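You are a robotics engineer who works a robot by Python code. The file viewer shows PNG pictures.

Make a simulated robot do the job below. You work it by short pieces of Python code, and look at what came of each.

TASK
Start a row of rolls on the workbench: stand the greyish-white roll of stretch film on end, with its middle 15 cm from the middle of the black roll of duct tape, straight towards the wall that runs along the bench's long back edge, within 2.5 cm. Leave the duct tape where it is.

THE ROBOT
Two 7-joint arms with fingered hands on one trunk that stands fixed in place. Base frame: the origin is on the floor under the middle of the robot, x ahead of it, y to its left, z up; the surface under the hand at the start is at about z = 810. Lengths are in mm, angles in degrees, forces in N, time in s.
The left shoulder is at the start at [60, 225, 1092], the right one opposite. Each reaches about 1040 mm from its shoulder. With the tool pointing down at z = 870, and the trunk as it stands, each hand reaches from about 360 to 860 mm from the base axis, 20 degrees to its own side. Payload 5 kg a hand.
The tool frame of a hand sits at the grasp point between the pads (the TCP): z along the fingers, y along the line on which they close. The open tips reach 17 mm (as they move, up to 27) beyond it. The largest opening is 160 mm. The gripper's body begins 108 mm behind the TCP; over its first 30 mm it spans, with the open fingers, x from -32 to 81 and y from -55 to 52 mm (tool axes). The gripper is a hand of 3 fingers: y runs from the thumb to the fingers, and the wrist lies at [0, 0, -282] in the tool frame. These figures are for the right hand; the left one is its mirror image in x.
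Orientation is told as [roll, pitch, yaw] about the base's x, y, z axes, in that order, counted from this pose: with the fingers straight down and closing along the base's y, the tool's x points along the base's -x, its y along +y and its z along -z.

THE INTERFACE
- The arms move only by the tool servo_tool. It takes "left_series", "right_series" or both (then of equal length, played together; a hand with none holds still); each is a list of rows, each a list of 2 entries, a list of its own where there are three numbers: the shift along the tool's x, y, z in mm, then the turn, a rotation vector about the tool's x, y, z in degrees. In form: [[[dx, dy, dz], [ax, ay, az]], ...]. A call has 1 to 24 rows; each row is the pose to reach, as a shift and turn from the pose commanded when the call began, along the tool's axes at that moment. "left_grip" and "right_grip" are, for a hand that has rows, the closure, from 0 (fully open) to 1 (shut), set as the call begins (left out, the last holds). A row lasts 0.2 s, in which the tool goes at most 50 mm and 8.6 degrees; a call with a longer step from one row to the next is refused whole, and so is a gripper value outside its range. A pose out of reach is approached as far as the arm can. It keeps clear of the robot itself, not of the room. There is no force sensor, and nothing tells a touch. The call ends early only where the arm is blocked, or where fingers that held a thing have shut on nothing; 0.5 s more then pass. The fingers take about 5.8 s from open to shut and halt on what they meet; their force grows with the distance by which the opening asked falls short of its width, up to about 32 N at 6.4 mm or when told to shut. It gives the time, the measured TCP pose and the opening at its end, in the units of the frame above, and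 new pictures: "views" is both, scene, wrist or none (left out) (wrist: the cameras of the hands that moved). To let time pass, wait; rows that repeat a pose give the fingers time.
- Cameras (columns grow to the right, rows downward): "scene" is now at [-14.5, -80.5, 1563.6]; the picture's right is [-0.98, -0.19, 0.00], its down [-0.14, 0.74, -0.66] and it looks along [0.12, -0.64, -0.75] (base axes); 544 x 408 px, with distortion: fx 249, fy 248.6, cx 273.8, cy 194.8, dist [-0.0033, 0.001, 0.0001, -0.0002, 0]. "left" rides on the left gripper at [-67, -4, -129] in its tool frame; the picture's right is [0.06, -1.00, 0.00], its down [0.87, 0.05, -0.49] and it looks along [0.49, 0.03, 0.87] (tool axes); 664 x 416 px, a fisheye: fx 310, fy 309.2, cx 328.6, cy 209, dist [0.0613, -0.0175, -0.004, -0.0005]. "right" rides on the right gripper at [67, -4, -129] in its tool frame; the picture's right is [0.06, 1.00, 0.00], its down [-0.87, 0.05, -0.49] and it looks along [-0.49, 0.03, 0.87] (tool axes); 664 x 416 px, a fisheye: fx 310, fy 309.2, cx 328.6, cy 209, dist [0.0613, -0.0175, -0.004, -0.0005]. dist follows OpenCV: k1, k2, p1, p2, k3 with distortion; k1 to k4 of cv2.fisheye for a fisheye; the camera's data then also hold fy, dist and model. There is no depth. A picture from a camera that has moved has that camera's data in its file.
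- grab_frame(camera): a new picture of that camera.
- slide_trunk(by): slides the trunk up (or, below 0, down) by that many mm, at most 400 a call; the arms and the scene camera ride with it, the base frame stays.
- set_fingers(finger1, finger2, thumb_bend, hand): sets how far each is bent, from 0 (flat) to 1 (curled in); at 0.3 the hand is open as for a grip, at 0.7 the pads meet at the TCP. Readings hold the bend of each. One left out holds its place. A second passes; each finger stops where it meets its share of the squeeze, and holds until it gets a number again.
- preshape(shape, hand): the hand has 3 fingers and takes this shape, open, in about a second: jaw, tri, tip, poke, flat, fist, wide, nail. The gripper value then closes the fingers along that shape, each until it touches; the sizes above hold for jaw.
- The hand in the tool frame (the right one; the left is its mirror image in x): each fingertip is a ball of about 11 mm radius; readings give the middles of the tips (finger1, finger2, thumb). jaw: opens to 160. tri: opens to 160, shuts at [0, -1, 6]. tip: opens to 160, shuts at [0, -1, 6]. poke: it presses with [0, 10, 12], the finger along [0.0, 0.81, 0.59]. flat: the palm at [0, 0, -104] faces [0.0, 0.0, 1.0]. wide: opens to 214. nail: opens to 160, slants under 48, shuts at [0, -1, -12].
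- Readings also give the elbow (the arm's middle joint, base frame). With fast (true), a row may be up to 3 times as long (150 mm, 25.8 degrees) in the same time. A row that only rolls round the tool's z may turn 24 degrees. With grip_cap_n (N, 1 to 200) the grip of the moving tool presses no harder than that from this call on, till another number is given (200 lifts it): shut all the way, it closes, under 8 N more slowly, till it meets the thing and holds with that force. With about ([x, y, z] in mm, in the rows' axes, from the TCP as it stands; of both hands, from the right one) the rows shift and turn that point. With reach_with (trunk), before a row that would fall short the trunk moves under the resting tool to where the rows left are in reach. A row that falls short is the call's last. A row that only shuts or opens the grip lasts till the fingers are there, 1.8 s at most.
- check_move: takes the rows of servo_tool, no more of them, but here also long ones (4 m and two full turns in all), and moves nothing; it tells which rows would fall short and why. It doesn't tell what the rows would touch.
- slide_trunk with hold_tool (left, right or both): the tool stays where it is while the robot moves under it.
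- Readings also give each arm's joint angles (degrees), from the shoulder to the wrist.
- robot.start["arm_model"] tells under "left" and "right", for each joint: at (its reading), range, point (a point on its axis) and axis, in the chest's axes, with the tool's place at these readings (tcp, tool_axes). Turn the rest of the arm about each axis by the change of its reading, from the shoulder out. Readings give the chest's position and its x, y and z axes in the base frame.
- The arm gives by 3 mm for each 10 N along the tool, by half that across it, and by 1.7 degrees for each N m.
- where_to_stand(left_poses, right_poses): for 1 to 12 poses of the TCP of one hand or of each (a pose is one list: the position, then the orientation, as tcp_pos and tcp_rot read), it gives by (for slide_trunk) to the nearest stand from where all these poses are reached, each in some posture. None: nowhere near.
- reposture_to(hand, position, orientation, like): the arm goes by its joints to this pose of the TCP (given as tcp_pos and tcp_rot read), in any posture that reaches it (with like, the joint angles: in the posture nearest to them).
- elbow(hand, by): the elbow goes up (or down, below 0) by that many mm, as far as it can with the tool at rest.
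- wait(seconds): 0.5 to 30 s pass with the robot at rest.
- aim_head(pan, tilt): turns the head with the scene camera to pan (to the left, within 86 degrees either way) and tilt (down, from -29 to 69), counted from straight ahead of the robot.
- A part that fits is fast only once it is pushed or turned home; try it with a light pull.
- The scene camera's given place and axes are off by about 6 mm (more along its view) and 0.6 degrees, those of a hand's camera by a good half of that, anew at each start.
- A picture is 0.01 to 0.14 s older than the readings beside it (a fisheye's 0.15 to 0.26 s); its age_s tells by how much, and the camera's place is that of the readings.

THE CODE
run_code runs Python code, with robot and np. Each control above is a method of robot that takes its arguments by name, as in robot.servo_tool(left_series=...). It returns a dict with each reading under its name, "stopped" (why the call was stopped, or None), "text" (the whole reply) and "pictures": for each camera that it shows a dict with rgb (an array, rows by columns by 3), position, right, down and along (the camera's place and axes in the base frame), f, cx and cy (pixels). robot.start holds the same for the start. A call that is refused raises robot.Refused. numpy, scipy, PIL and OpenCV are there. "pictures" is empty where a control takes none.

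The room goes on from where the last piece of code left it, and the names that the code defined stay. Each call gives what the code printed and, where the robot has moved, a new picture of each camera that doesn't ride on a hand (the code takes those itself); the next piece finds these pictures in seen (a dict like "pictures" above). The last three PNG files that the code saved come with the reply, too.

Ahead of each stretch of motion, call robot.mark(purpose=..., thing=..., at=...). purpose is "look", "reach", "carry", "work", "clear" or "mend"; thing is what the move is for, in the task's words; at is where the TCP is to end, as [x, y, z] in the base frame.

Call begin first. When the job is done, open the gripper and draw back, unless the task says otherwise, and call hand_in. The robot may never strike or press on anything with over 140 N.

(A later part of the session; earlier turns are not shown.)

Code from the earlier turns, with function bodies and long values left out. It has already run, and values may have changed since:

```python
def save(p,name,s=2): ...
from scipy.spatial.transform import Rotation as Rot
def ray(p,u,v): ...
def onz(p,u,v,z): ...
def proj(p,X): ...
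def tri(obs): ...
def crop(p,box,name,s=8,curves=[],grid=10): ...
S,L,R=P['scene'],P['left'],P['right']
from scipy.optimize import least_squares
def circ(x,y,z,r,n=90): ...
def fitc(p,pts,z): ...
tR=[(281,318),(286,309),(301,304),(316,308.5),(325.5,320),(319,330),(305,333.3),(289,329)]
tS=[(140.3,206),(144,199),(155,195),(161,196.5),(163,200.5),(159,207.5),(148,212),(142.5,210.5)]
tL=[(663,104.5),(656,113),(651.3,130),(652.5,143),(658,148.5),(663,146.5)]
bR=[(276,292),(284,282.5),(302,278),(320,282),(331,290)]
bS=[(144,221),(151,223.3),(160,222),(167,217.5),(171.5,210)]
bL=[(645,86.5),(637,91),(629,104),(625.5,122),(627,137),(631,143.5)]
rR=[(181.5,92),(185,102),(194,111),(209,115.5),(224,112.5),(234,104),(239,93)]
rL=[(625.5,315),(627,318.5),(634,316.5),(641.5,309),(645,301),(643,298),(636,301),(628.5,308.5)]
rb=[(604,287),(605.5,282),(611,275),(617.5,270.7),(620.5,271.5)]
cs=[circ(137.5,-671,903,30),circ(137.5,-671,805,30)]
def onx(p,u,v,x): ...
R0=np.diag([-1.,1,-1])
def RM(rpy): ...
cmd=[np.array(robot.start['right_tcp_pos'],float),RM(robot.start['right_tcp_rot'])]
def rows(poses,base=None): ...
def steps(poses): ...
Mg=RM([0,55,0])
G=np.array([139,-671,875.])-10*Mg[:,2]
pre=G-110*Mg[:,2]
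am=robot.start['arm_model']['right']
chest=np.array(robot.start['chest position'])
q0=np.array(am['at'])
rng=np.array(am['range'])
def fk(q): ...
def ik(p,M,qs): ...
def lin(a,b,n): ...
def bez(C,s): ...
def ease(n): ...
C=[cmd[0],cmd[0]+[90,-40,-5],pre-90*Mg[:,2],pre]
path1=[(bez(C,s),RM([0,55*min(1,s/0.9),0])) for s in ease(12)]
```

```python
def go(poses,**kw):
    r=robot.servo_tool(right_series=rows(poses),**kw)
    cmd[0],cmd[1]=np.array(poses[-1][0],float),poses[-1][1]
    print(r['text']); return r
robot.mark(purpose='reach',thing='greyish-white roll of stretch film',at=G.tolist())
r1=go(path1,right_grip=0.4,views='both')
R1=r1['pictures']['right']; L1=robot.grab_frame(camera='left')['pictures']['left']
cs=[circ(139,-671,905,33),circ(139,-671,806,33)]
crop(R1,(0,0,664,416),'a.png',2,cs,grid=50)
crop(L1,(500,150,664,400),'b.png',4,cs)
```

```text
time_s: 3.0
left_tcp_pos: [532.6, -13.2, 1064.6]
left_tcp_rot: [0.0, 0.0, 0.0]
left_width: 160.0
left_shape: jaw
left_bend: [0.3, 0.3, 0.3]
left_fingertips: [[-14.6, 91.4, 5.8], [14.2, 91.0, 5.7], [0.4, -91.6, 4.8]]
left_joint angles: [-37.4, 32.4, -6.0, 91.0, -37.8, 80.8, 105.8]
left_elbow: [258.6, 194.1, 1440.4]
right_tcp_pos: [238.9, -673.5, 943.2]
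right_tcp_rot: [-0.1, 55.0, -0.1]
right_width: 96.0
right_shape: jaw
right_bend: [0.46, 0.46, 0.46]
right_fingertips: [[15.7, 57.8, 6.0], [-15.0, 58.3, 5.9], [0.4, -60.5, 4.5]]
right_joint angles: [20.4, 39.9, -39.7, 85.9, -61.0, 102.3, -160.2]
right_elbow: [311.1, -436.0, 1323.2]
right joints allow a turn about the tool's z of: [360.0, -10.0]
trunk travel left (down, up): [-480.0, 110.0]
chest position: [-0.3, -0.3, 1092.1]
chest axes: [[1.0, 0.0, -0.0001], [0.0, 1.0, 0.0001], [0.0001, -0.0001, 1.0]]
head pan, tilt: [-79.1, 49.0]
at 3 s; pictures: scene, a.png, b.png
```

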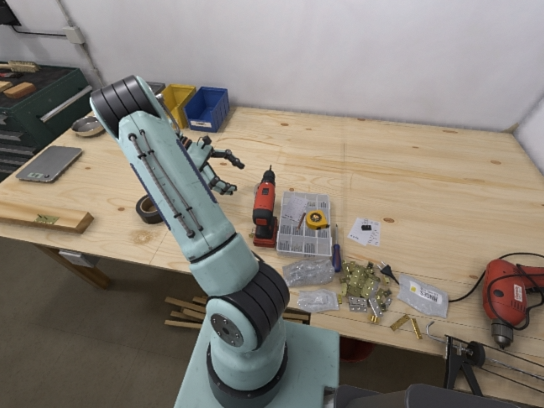

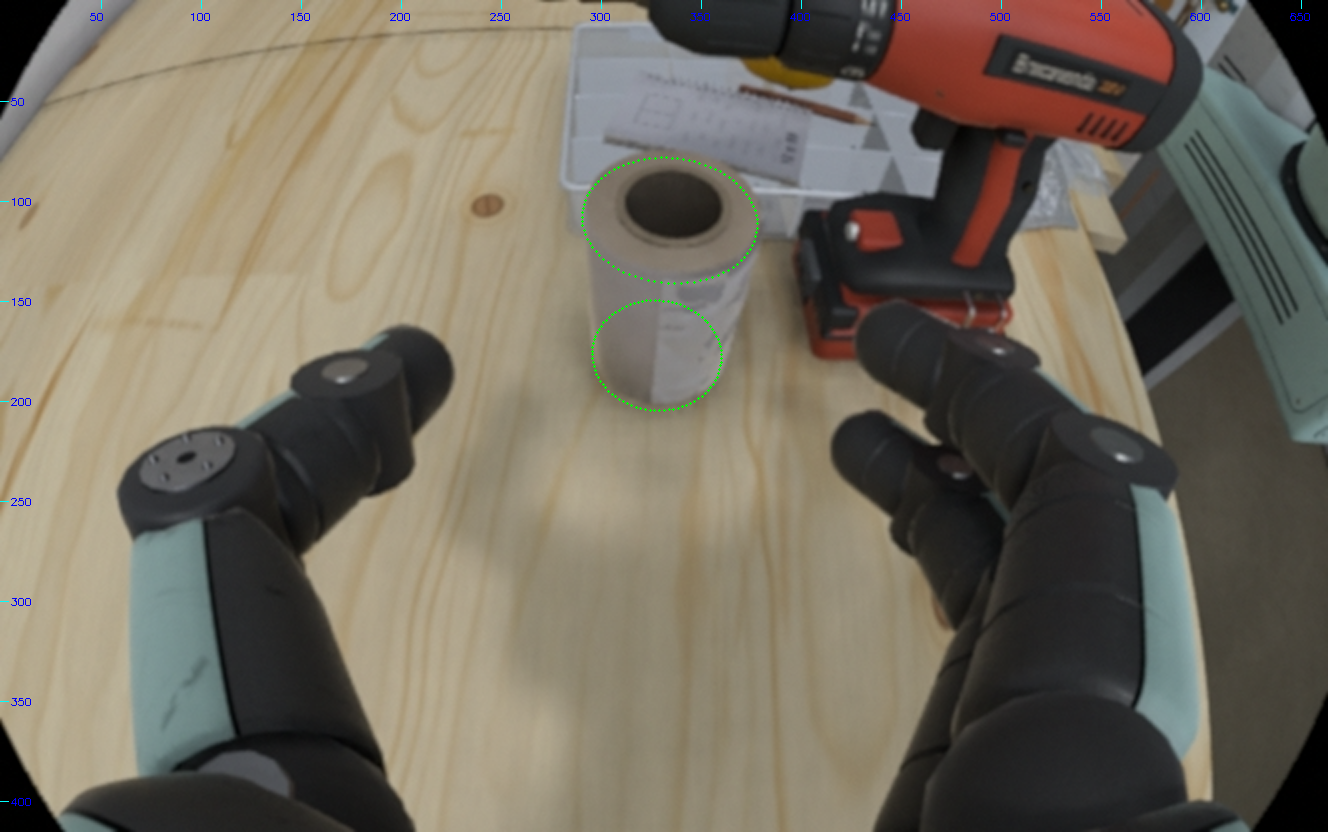

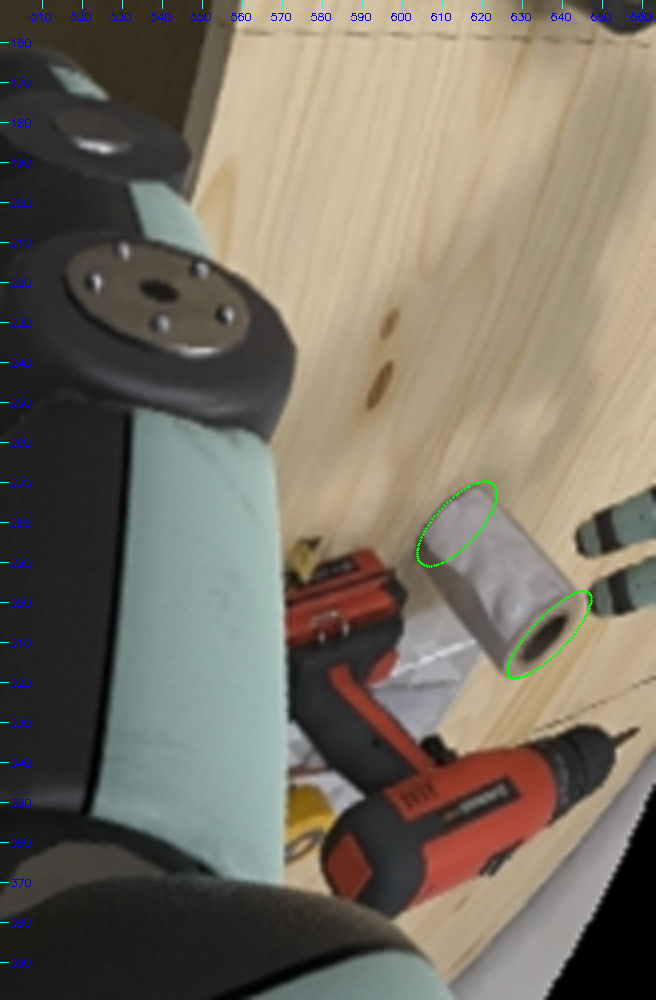

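```python
g=robot.grab_frame(camera='right'); R1=g['pictures']['right']; print(g.get('right_tcp_pos'),g.get('right_tcp_rot'),R1['position'],r1['pictures']['right']['position'])
print('top',tri([(R1,336.5,101.5),(R,209,86)]),tri([(R1,336.5,101.5),(L,635.5,308.5)]))
print('knot3',tri([(R,162,10.5),(R1,243.3,102.5)]))
print('batt',onz(R1,407,178,808),tri([(R1,407,178),(L,593,287)]),onx(R1,397,128,115))
cs=[circ(137,-670,909,32.5),circ(137,-670,808,32.5)]
crop(R1,(270,60,440,215),'a.png',7,cs)
```

```text
None None [ 306.  -678.3 1074.6] [ 306.  -678.3 1074.6]
top (array([ 138.5, -670.1,  910.5]), [np.float64(0.1344328822856089), np.float64(0.13443288228557476)]) (array([ 134. , -670.1,  903.1]), [np.float64(2.1363329995275033), np.float64(2.136332999527661)])
knot3 (array([  42.8, -776. ,  809.1]), [np.float64(0.12371399126038266), np.float64(0.12371399126027888)])
batt [ 136.8 -588.9  808. ] (array([ 138.5, -589.7,  809.7]), [np.float64(0.551106344076675), np.float64(0.551106344076638)]) [ 115.  -610.5  859.6]
at 3 s; pictures: a.png
```

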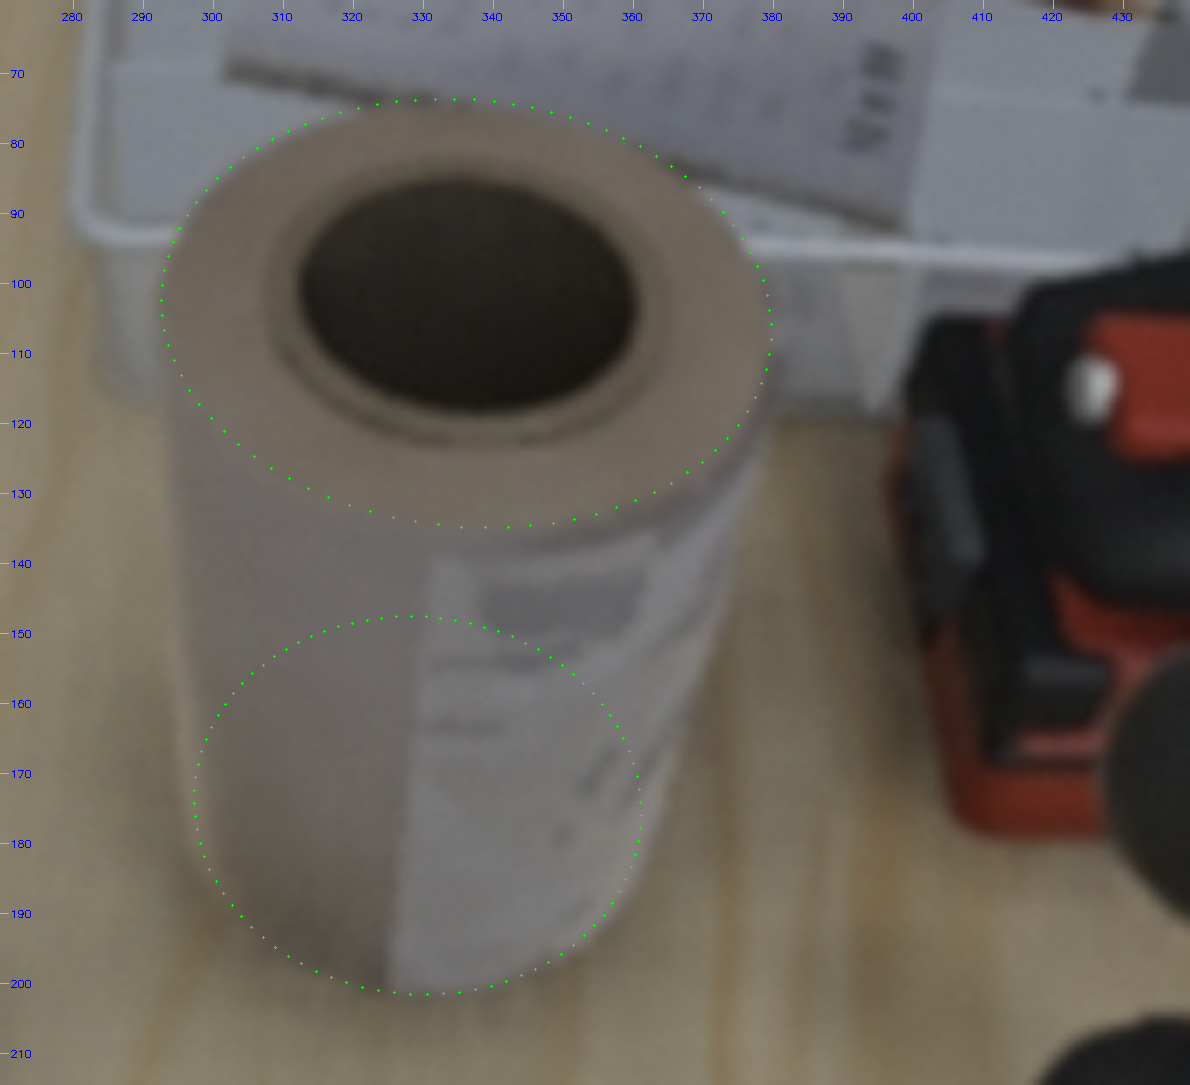

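```python
cmd[0]=np.array(r1['right_tcp_pos'],float)
G=np.array([140.5,-669.5,880.])
a=cmd[0].copy()
path2=[(a+(G-a)*s,Mg) for s in ease(7)]
robot.mark(purpose='reach',thing='greyish-white roll of stretch film',at=G.tolist())
r2=go(path2,views='wrist')
crop(r2['pictures']['right'],(0,0,664,416),'a.png',2,cs,grid=50)
if r2['stopped'] is None and np.linalg.norm(np.array(r2['right_tcp_pos'])-G)<5:
    r3=go([(G,Mg)],right_grip=1.0,grip_cap_n=20,views='wrist')
    crop(r3['pictures']['right'],(0,0,664,416),'b.png',2,cs,grid=50)
L1=robot.grab_frame(camera='left')['pictures']['left']
crop(L1,(554,230,664,400),'c.png',6,cs)
```

```text
time_s: 4.9
left_tcp_pos: [532.5, -13.3, 1064.6]
left_tcp_rot: [0.0, 0.0, -0.1]
left_width: 160.0
left_shape: jaw
left_bend: [0.3, 0.3, 0.3]
left_fingertips: [[-14.6, 91.4, 5.8], [14.2, 91.0, 5.7], [0.4, -91.6, 4.8]]
left_joint angles: [-37.4, 32.4, -6.0, 91.0, -37.8, 80.8, 105.8]
left_elbow: [258.6, 194.1, 1440.4]
right_tcp_pos: [139.7, -669.4, 881.7]
right_tcp_rot: [-0.1, 55.0, -0.1]
right_width: 96.0
right_shape: jaw
right_bend: [0.46, 0.46, 0.46]
right_fingertips: [[15.7, 57.8, 6.0], [-15.0, 58.3, 5.9], [0.4, -60.5, 4.5]]
right_joint angles: [27.0, 38.1, -38.5, 100.6, -58.4, 82.0, -146.5]
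right_elbow: [292.8, -464.5, 1317.4]
right joints allow a turn about the tool's z of: [360.0, -30.0]
trunk travel left (down, up): [-480.0, 110.0]
chest position: [-0.4, -0.3, 1092.1]
chest axes: [[1.0, 0.0, -0.0001], [0.0, 1.0, 0.0002], [0.0001, -0.0002, 1.0]]
head pan, tilt: [-79.1, 49.0]
time_s: 7.0
left_tcp_pos: [532.4, -13.3, 1064.6]
left_tcp_rot: [0.0, 0.0, -0.1]
left_width: 160.0
left_shape: jaw
left_bend: [0.3, 0.3, 0.3]
left_fingertips: [[-14.6, 91.4, 5.8], [14.2, 91.0, 5.7], [0.4, -91.6, 4.8]]
left_joint angles: [-37.4, 32.4, -6.0, 91.0, -37.8, 80.8, 105.8]
left_elbow: [258.6, 194.1, 1440.4]
right_tcp_pos: [139.3, -669.4, 881.8]
right_tcp_rot: [-0.1, 54.8, -0.1]
right_width: 57.9
right_shape: jaw
right_bend: [0.56, 0.55, 0.55]
right_fingertips: [[14.9, 38.5, 6.0], [-14.9, 39.9, 6.1], [0.3, -40.8, 5.2]]
right_joint angles: [27.0, 38.1, -38.6, 100.6, -58.4, 82.0, -146.5]
right_elbow: [291.3, -465.6, 1324.4]
right joints allow a turn about the tool's z of: [360.0, -30.0]
trunk travel left (down, up): [-480.0, 110.0]
chest position: [-0.4, -0.3, 1092.1]
chest axes: [[1.0, 0.0, -0.0001], [0.0, 1.0, 0.0002], [0.0001, -0.0002, 1.0]]
head pan, tilt: [-79.1, 49.0]
at 7 s; pictures: scene, a.png, b.png, c.png
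```

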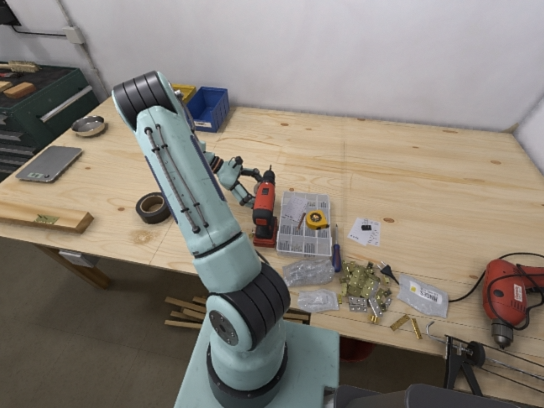

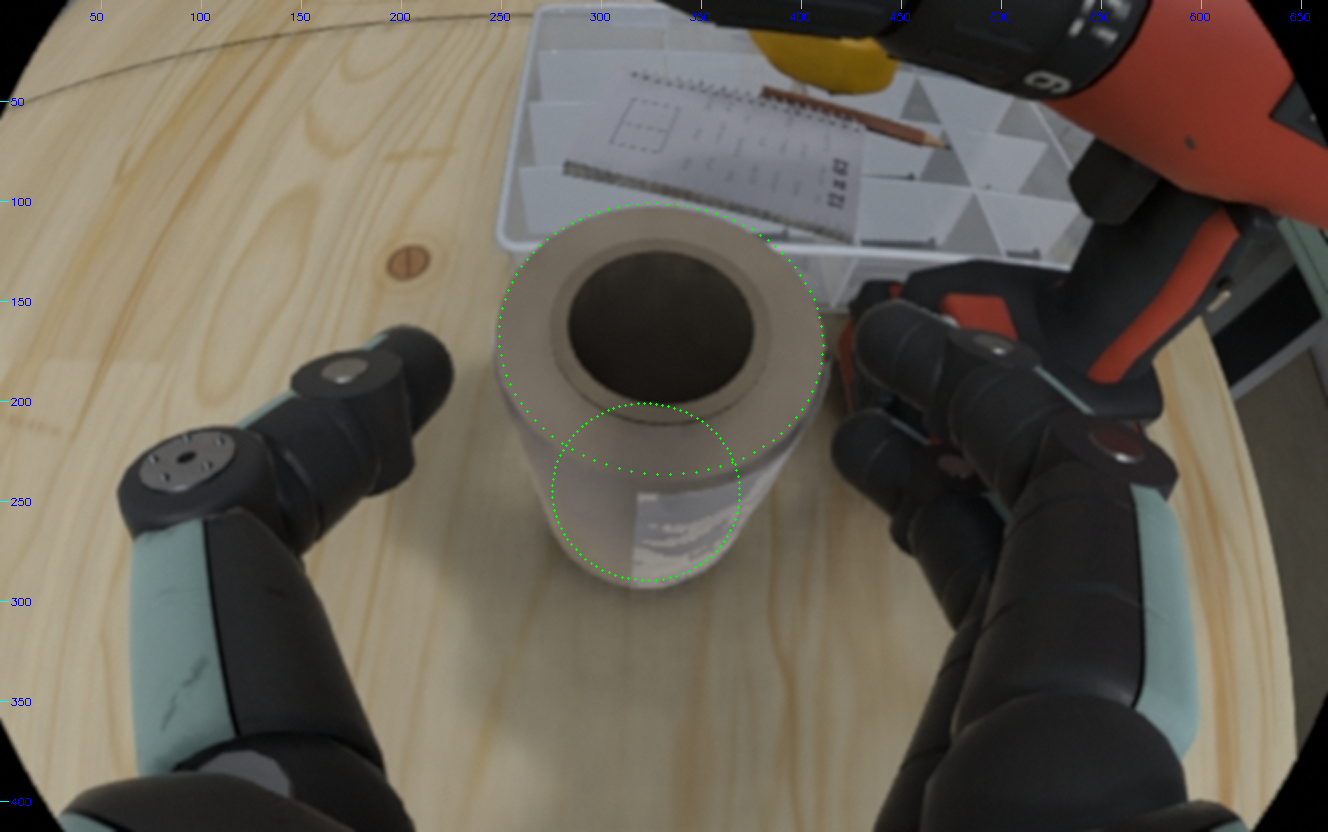

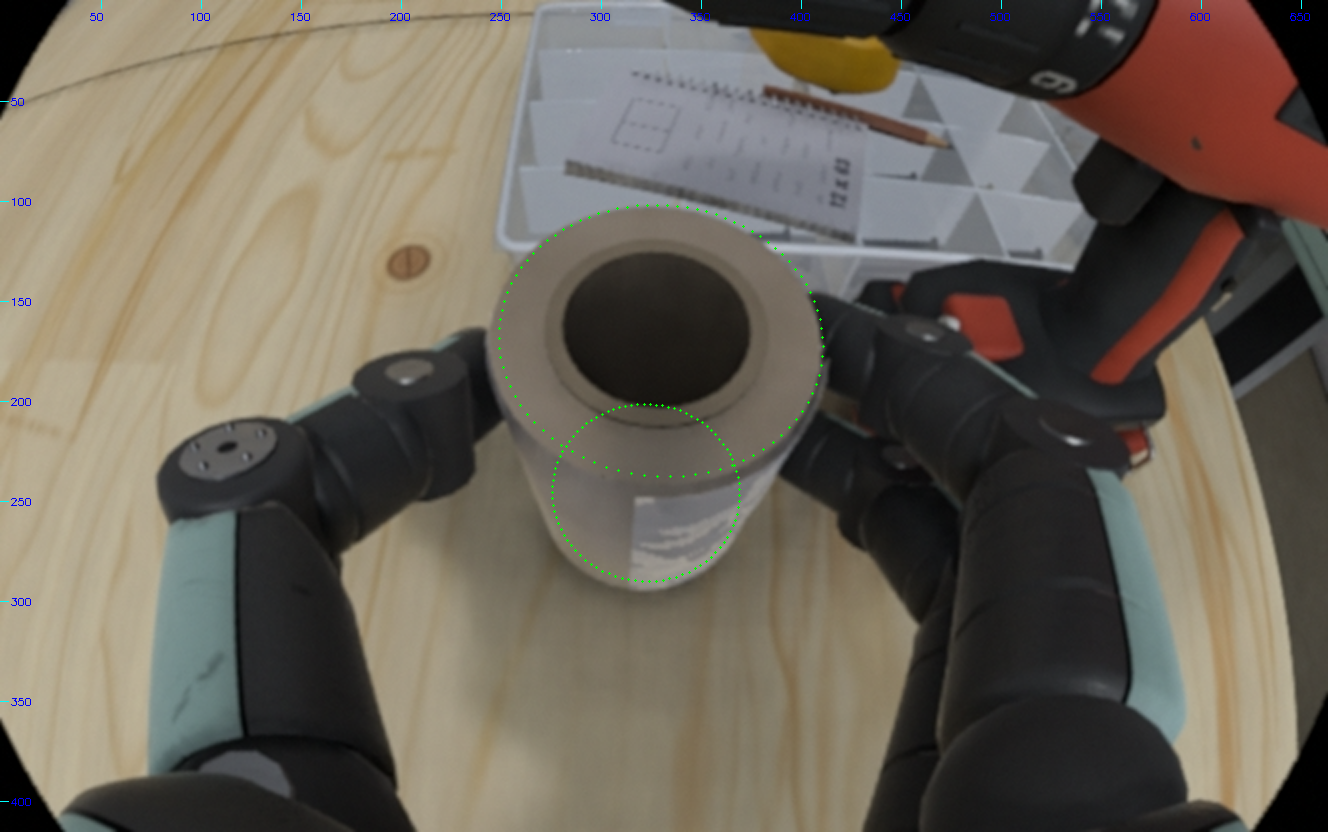

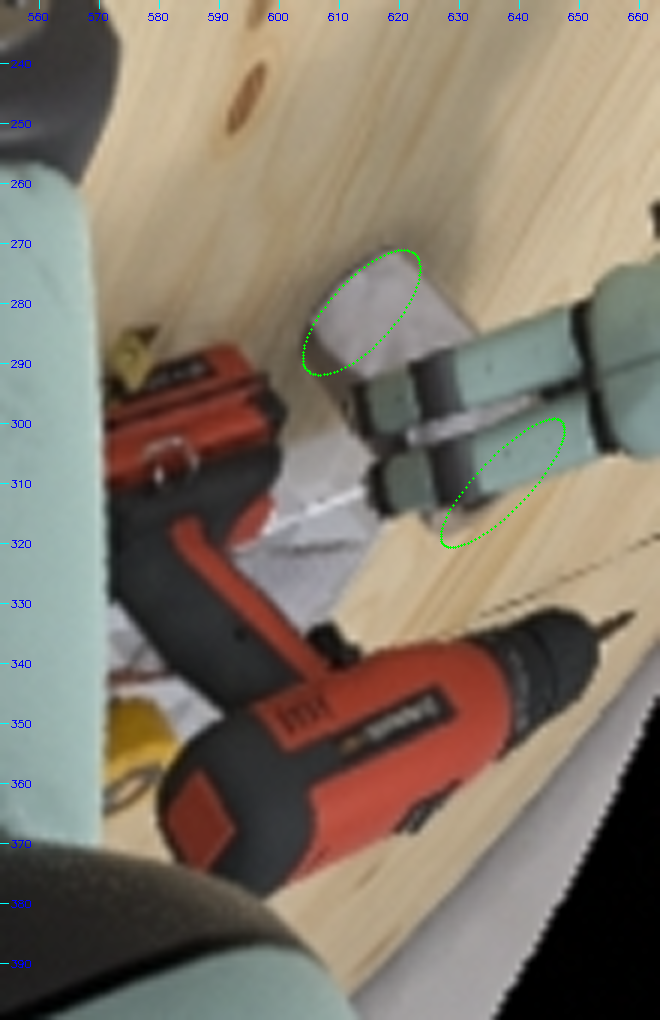

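```python
yawP=85; Mp=RM([0,55,yawP])
T=np.array([529.,-715,880])
C=[G,G+[0,0,30],G+[110,0,25],T+[-110,-5,55],T+[0,0,55],T+[0,0,16]]
def sm(x): x=np.clip(x,0,1); return 0.5*x+0.5*(3*x*x-2*x**3)
path3=[]
for s in ease(22):
    p=bez(C,s); path3.append((p,RM([0,55,yawP*sm((p[0]-185)/(T[0]-185))])))
q=np.array(r3['right_joint angles'])
for p,M in path3:
    q,e=ik(p,M,q); print(p,q[-1].round(0),end=' | ')
chk=robot.check_move(right_series=rows(path3))['text']; print(steps(path3),chk)
if 'every row is in reach' in chk and steps(path3)[0]<50 and steps(path3)[1]<8.6:
    robot.mark(purpose='carry',thing='greyish-white roll of stretch film',at=T.tolist())
    r4=go(path3,views='both')
    cs2=[circ(530,-716,925,32.5),circ(530,-716,824,32.5),circ(530,-566,857,55),circ(530,-566,857,40)]
    crop(r4['pictures']['right'],(0,0,664,416),'a.png',2,cs2,grid=50)
    crop(r4['pictures']['scene'],(80,100,320,280),'b.png',5,cs2,grid=20)
```

```text
[ 140.9 -669.5  882.8] -147.0 | [ 142.9 -669.5  886.3] -147.0 | [ 147.4 -669.7  890.2] -148.0 | [ 155.5 -670.2  894.1] -149.0 | [ 167.9 -671.2  897.9] -150.0 | [ 185.2 -673.   901.6] -152.0 | [ 207.6 -675.6  905.2] -153.0 | [ 234.6 -679.1  908.8] -154.0 | [ 265.6 -683.5  912.3] -155.0 | [ 299.4 -688.5  915.7] -155.0 | [ 334.8 -693.8  918.8] -154.0 | [ 370.1 -699.   921.3] -153.0 | [ 403.9 -703.8  923. ] -152.0 | [ 434.9 -707.8  923.7] -151.0 | [ 461.9 -710.8  923.1] -150.0 | [ 484.3 -713.   921.3] -150.0 | [ 501.6 -714.2  918.1] -149.0 | [ 514.  -714.8  914. ] -149.0 | [ 522.1 -715.   909.3] -149.0 | [ 526.6 -715.1  904.3] -148.0 | [ 528.6 -715.   899.7] -148.0 | [ 529. -715.  896.] -147.0 | (np.float64(35.863161072969646), np.float64(10.88628743384243)) every row is in reach
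right fingertips at the last pose, as now bent (base frame): [[489.0, -723.0, 905.0], [489.0, -706.0, 881.0], [569.0, -720.0, 893.0]]
at 7 s; pictures: scene
```

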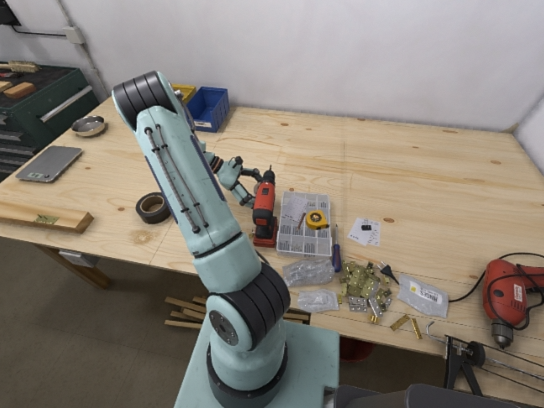

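```python
path3=[]
for s in ease(24):
    p=bez(C,s); path3.append((p,RM([0,55,yawP*np.clip((p[0]-172)/(T[0]-172),0,1)])))
chk=robot.check_move(right_series=rows(path3))['text']; print(steps(path3),chk)
if 'every row is in reach' in chk and steps(path3)[0]<50 and steps(path3)[1]<8.6:
    robot.mark(purpose='carry',thing='greyish-white roll of stretch film',at=T.tolist())
    r4=go(path3,views='both')
    cs2=[circ(530,-716,925,32.5),circ(530,-716,824,32.5),circ(530,-566,857,55),circ(530,-566,857,40)]
    crop(r4['pictures']['right'],(0,0,664,416),'a.png',2,cs2,grid=50)
    crop(r4['pictures']['scene'],(80,100,320,280),'b.png',5,cs2,grid=20)
```

```text
(np.float64(32.91087423443185), np.float64(7.720981692158922)) every row is in reach
right fingertips at the last pose, as now bent (base frame): [[489.0, -723.0, 905.0], [489.0, -706.0, 881.0], [569.0, -720.0, 893.0]]
time_s: 10.5
left_tcp_pos: [532.6, -13.0, 1064.5]
left_tcp_rot: [0.0, 0.0, 0.0]
left_width: 160.0
left_shape: jaw
left_bend: [0.3, 0.3, 0.3]
left_fingertips: [[-14.6, 91.4, 5.8], [14.2, 91.0, 5.7], [0.4, -91.6, 4.8]]
left_joint angles: [-37.4, 32.4, -6.0, 91.0, -37.8, 80.8, 105.8]
left_elbow: [258.6, 194.1, 1440.4]
right_tcp_pos: [444.8, -707.3, 924.4]
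right_tcp_rot: [0.8, 55.0, 65.4]
right_width: 29.5
right_shape: jaw
right_bend: [0.64, 0.63, 0.63]
right_fingertips: [[15.2, 22.3, 6.8], [-15.1, 24.6, 6.8], [-0.1, -24.7, 4.3]]
right_joint angles: [4.6, 40.2, -33.8, 97.8, -85.7, 67.7, -153.7]
right_elbow: [342.7, -367.2, 1345.5]
right joints allow a turn about the tool's z of: [330.0, -10.0]
trunk travel left (down, up): [-480.0, 110.0]
chest position: [-0.3, -0.1, 1092.1]
chest axes: [[1.0, 0.0001, -0.0002], [-0.0001, 1.0, 0.0], [0.0002, 0.0, 1.0]]
head pan, tilt: [-79.1, 49.0]
stopped in row 16 (right hand): the held thing left the tool; the commanded pose is now the measured one
at 11 s; pictures: scene, a.png, b.png
```

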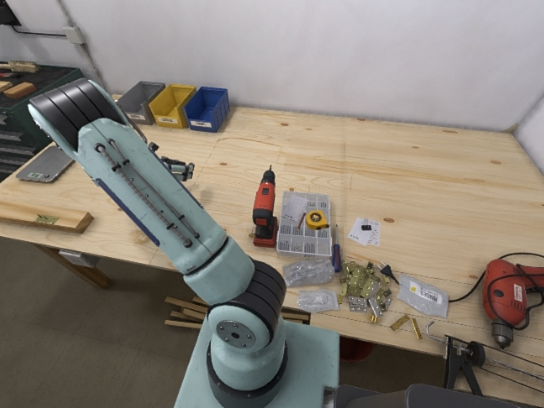

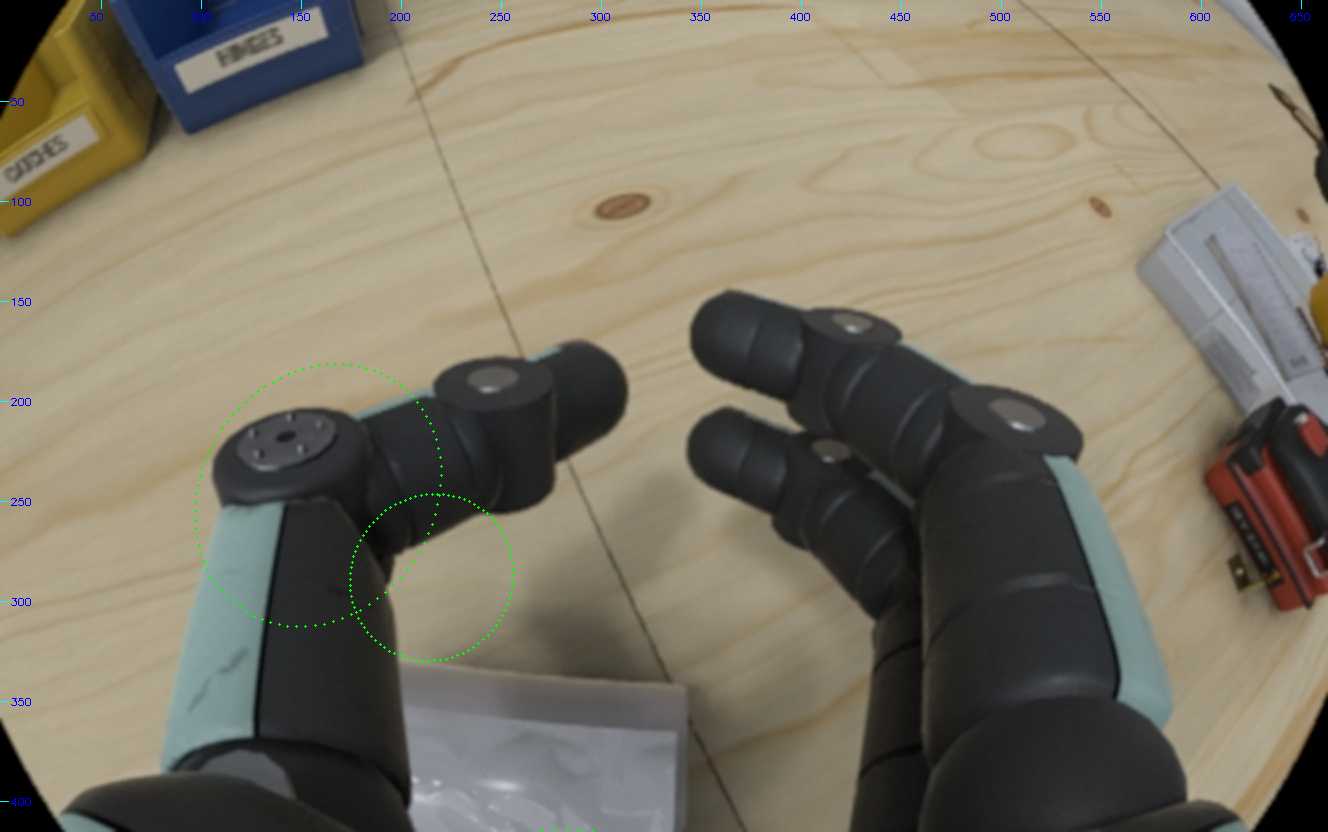

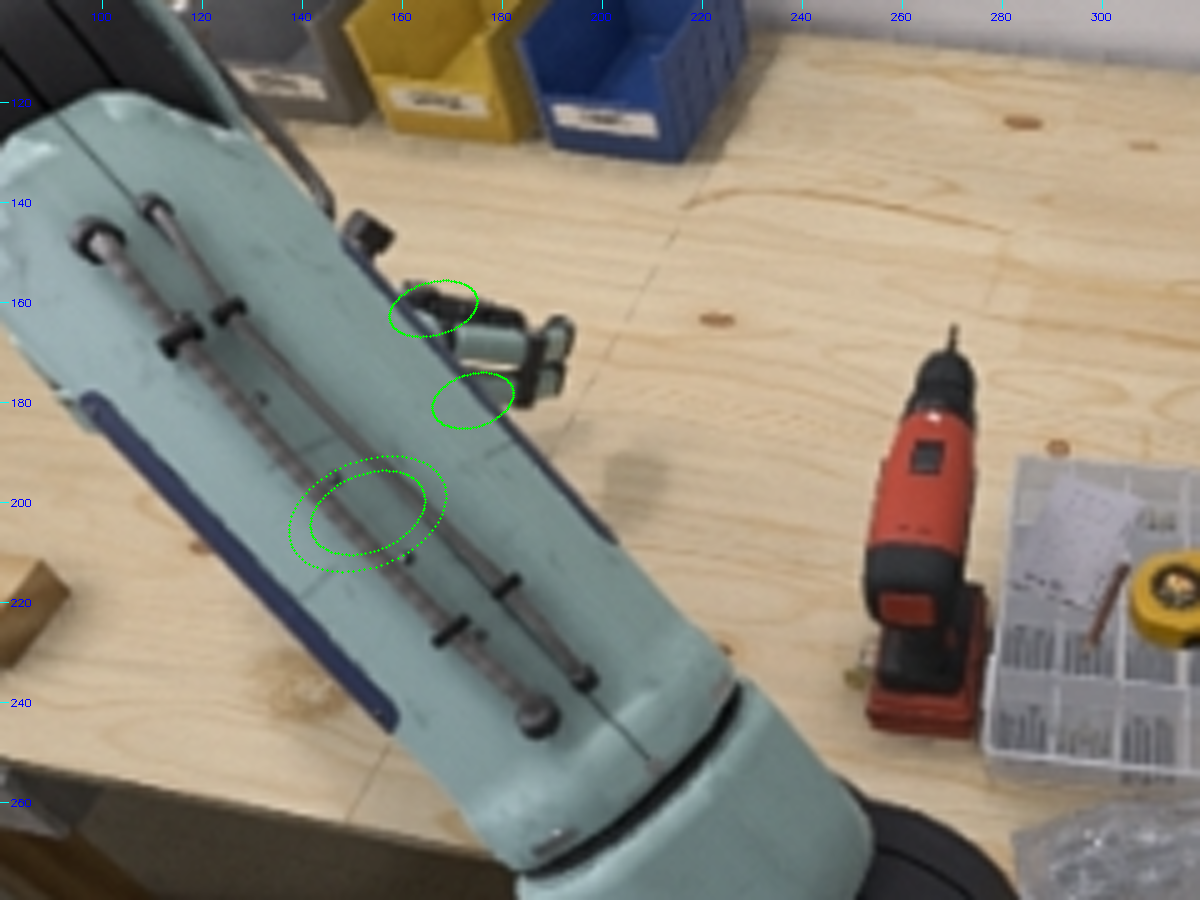

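```python
cmd[0]=np.array(r4['right_tcp_pos'],float); cmd[1]=RM(r4['right_tcp_rot'])
def go(poses,**kw):
    r=robot.servo_tool(right_series=rows(poses),**kw)
    if r['stopped']: cmd[0],cmd[1]=np.array(r['right_tcp_pos'],float),RM(r['right_tcp_rot'])
    else: cmd[0],cmd[1]=np.array(poses[-1][0],float),poses[-1][1]
    print('\n'.join(l for l in r['text'].split('\n') if not l.startswith(('left','chest','head')))); return r
def grab(c): return robot.grab_frame(camera=c)['pictures'][c]
R2=grab('right'); L2=grab('left')
crop(R2,(0,0,664,416),'a.png',2,[],grid=50)
crop(L2,(0,0,664,416),'b.png',2,[],grid=50)
crop(L2,(564,50,664,220),'c.png',6,[circ(529,-558,809,55),circ(529,-558,857,55)])
```

```text
at 11 s; pictures: a.png, b.png, c.png
```

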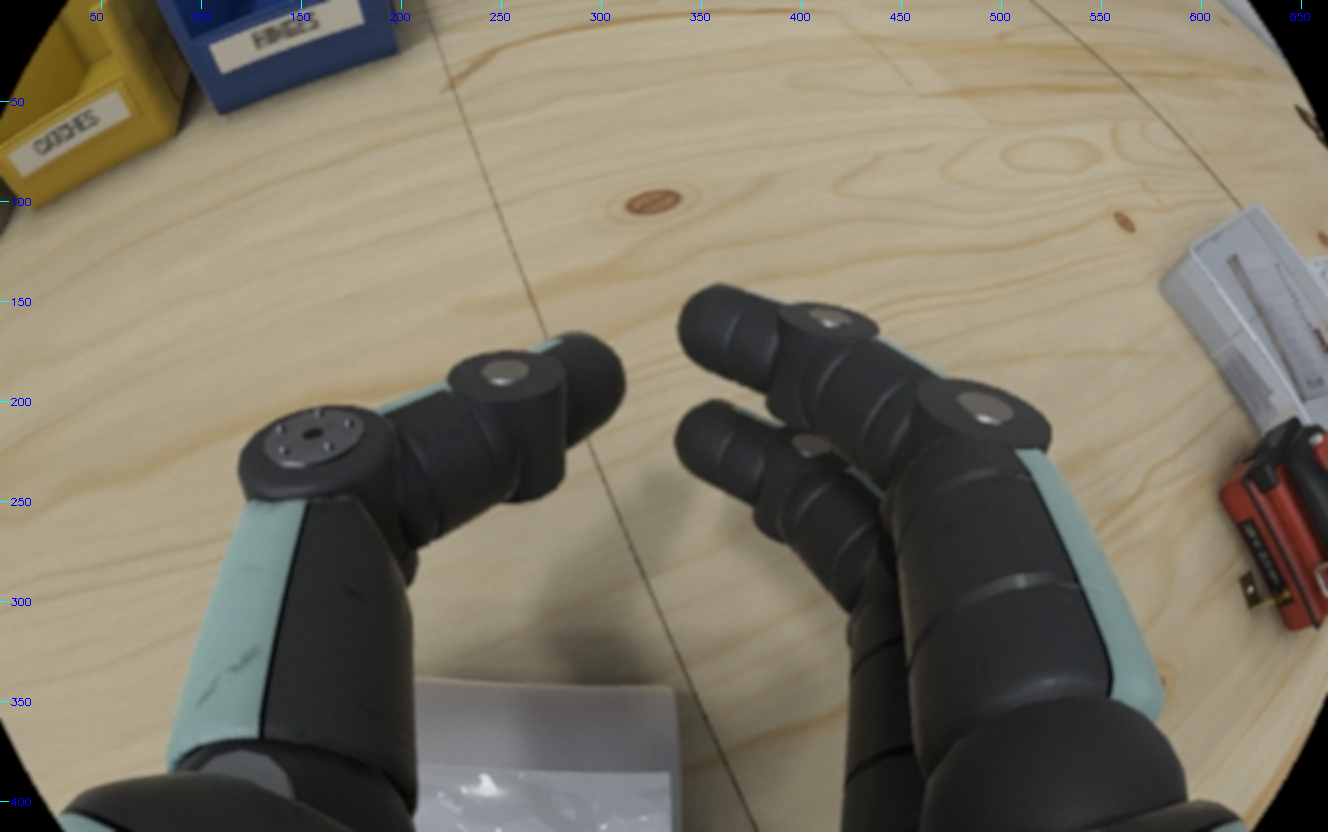

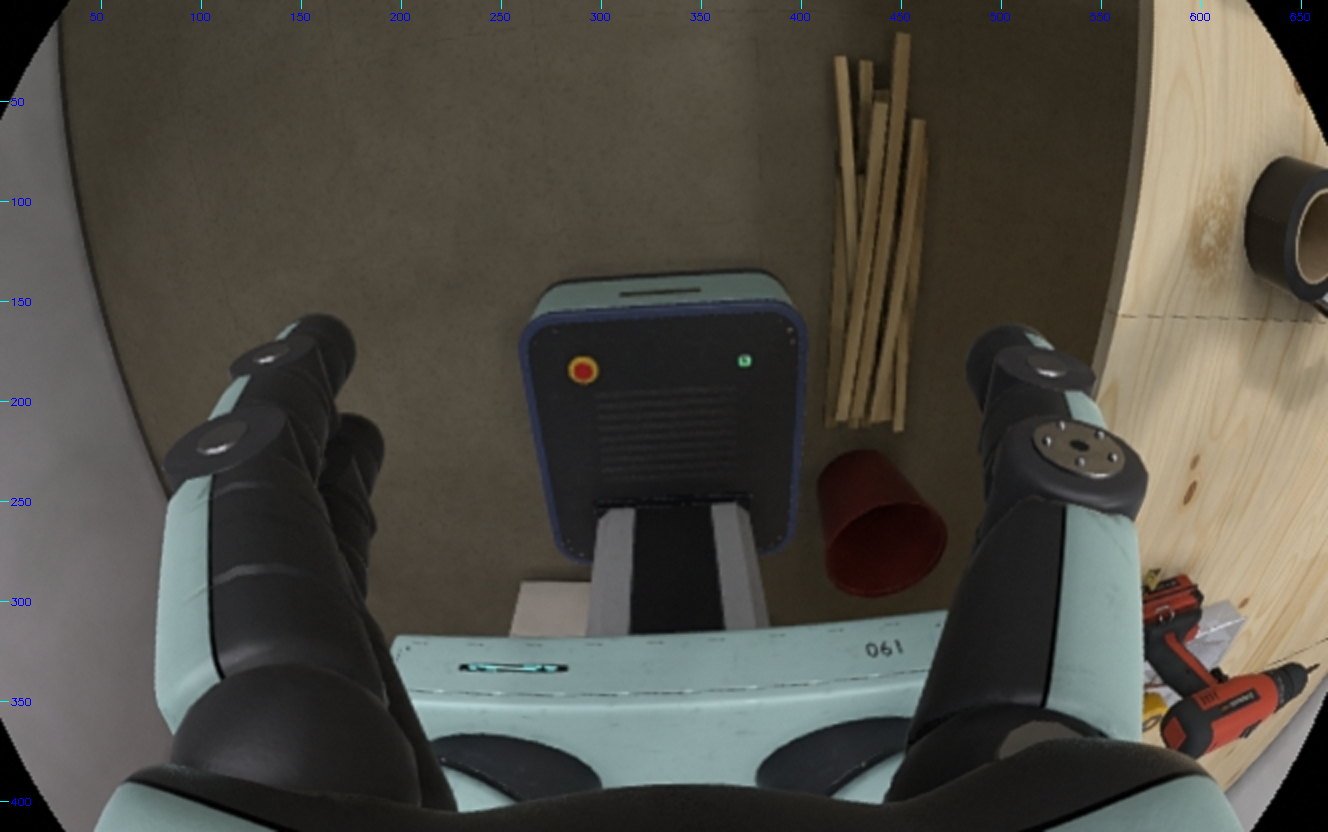

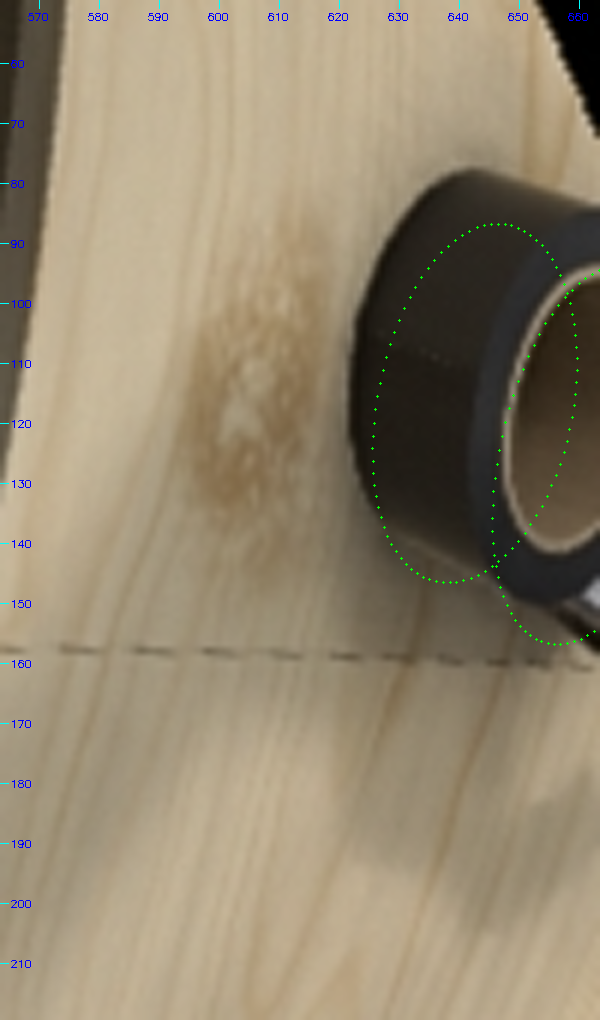

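```python
print(R2['position'],r4['pictures']['right']['position'],R2['along']*100,r4['pictures']['right']['along']*100)
R3=grab('right'); L3=grab('left')
print(np.abs(R3['rgb'].astype(int)-R2['rgb']).mean())
tL2=[(663,94),(656,98.5),(650.3,110),(648,124),(650,136.5),(656,141.5),(663,138)]
bL2=[(642,77.7),(634,82),(626,95),(622,113),(624,130),(628,136.5)]
print('before',fitc(L,tL,857),fitc(L,bL,809)); print('now',fitc(L2,tL2,857),fitc(L2,bL2,809))
for u,v in [(208,339),(336,344),(340,415)]: print(onz(R3,u,v,842))
crop(R3,(180,300,400,416),'a.png',6)
crop(L3,(624,125,664,175),'b.png',18)
```

```text
[ 476.6 -649.7 1055.1] [ 478.9 -648.5 1053.4] [-21.7 -37.6 -90.1] [-21.6 -37.7 -90.1]
2.564237720111214
before (array([ 528.5, -558.4,   38.9]), np.float64(0.6)) (array([ 529.3, -557.2,   55.2]), np.float64(0.5))
now (array([ 541.6, -544.1,   40.2]), np.float64(0.4)) (array([ 541.8, -544.2,   56.2]), np.float64(0.2))
[ 539.1 -678.9  842. ]
[ 459.6 -645.5  842. ]
[ 476.  -600.7  842. ]
at 11 s; pictures: a.png, b.png
```

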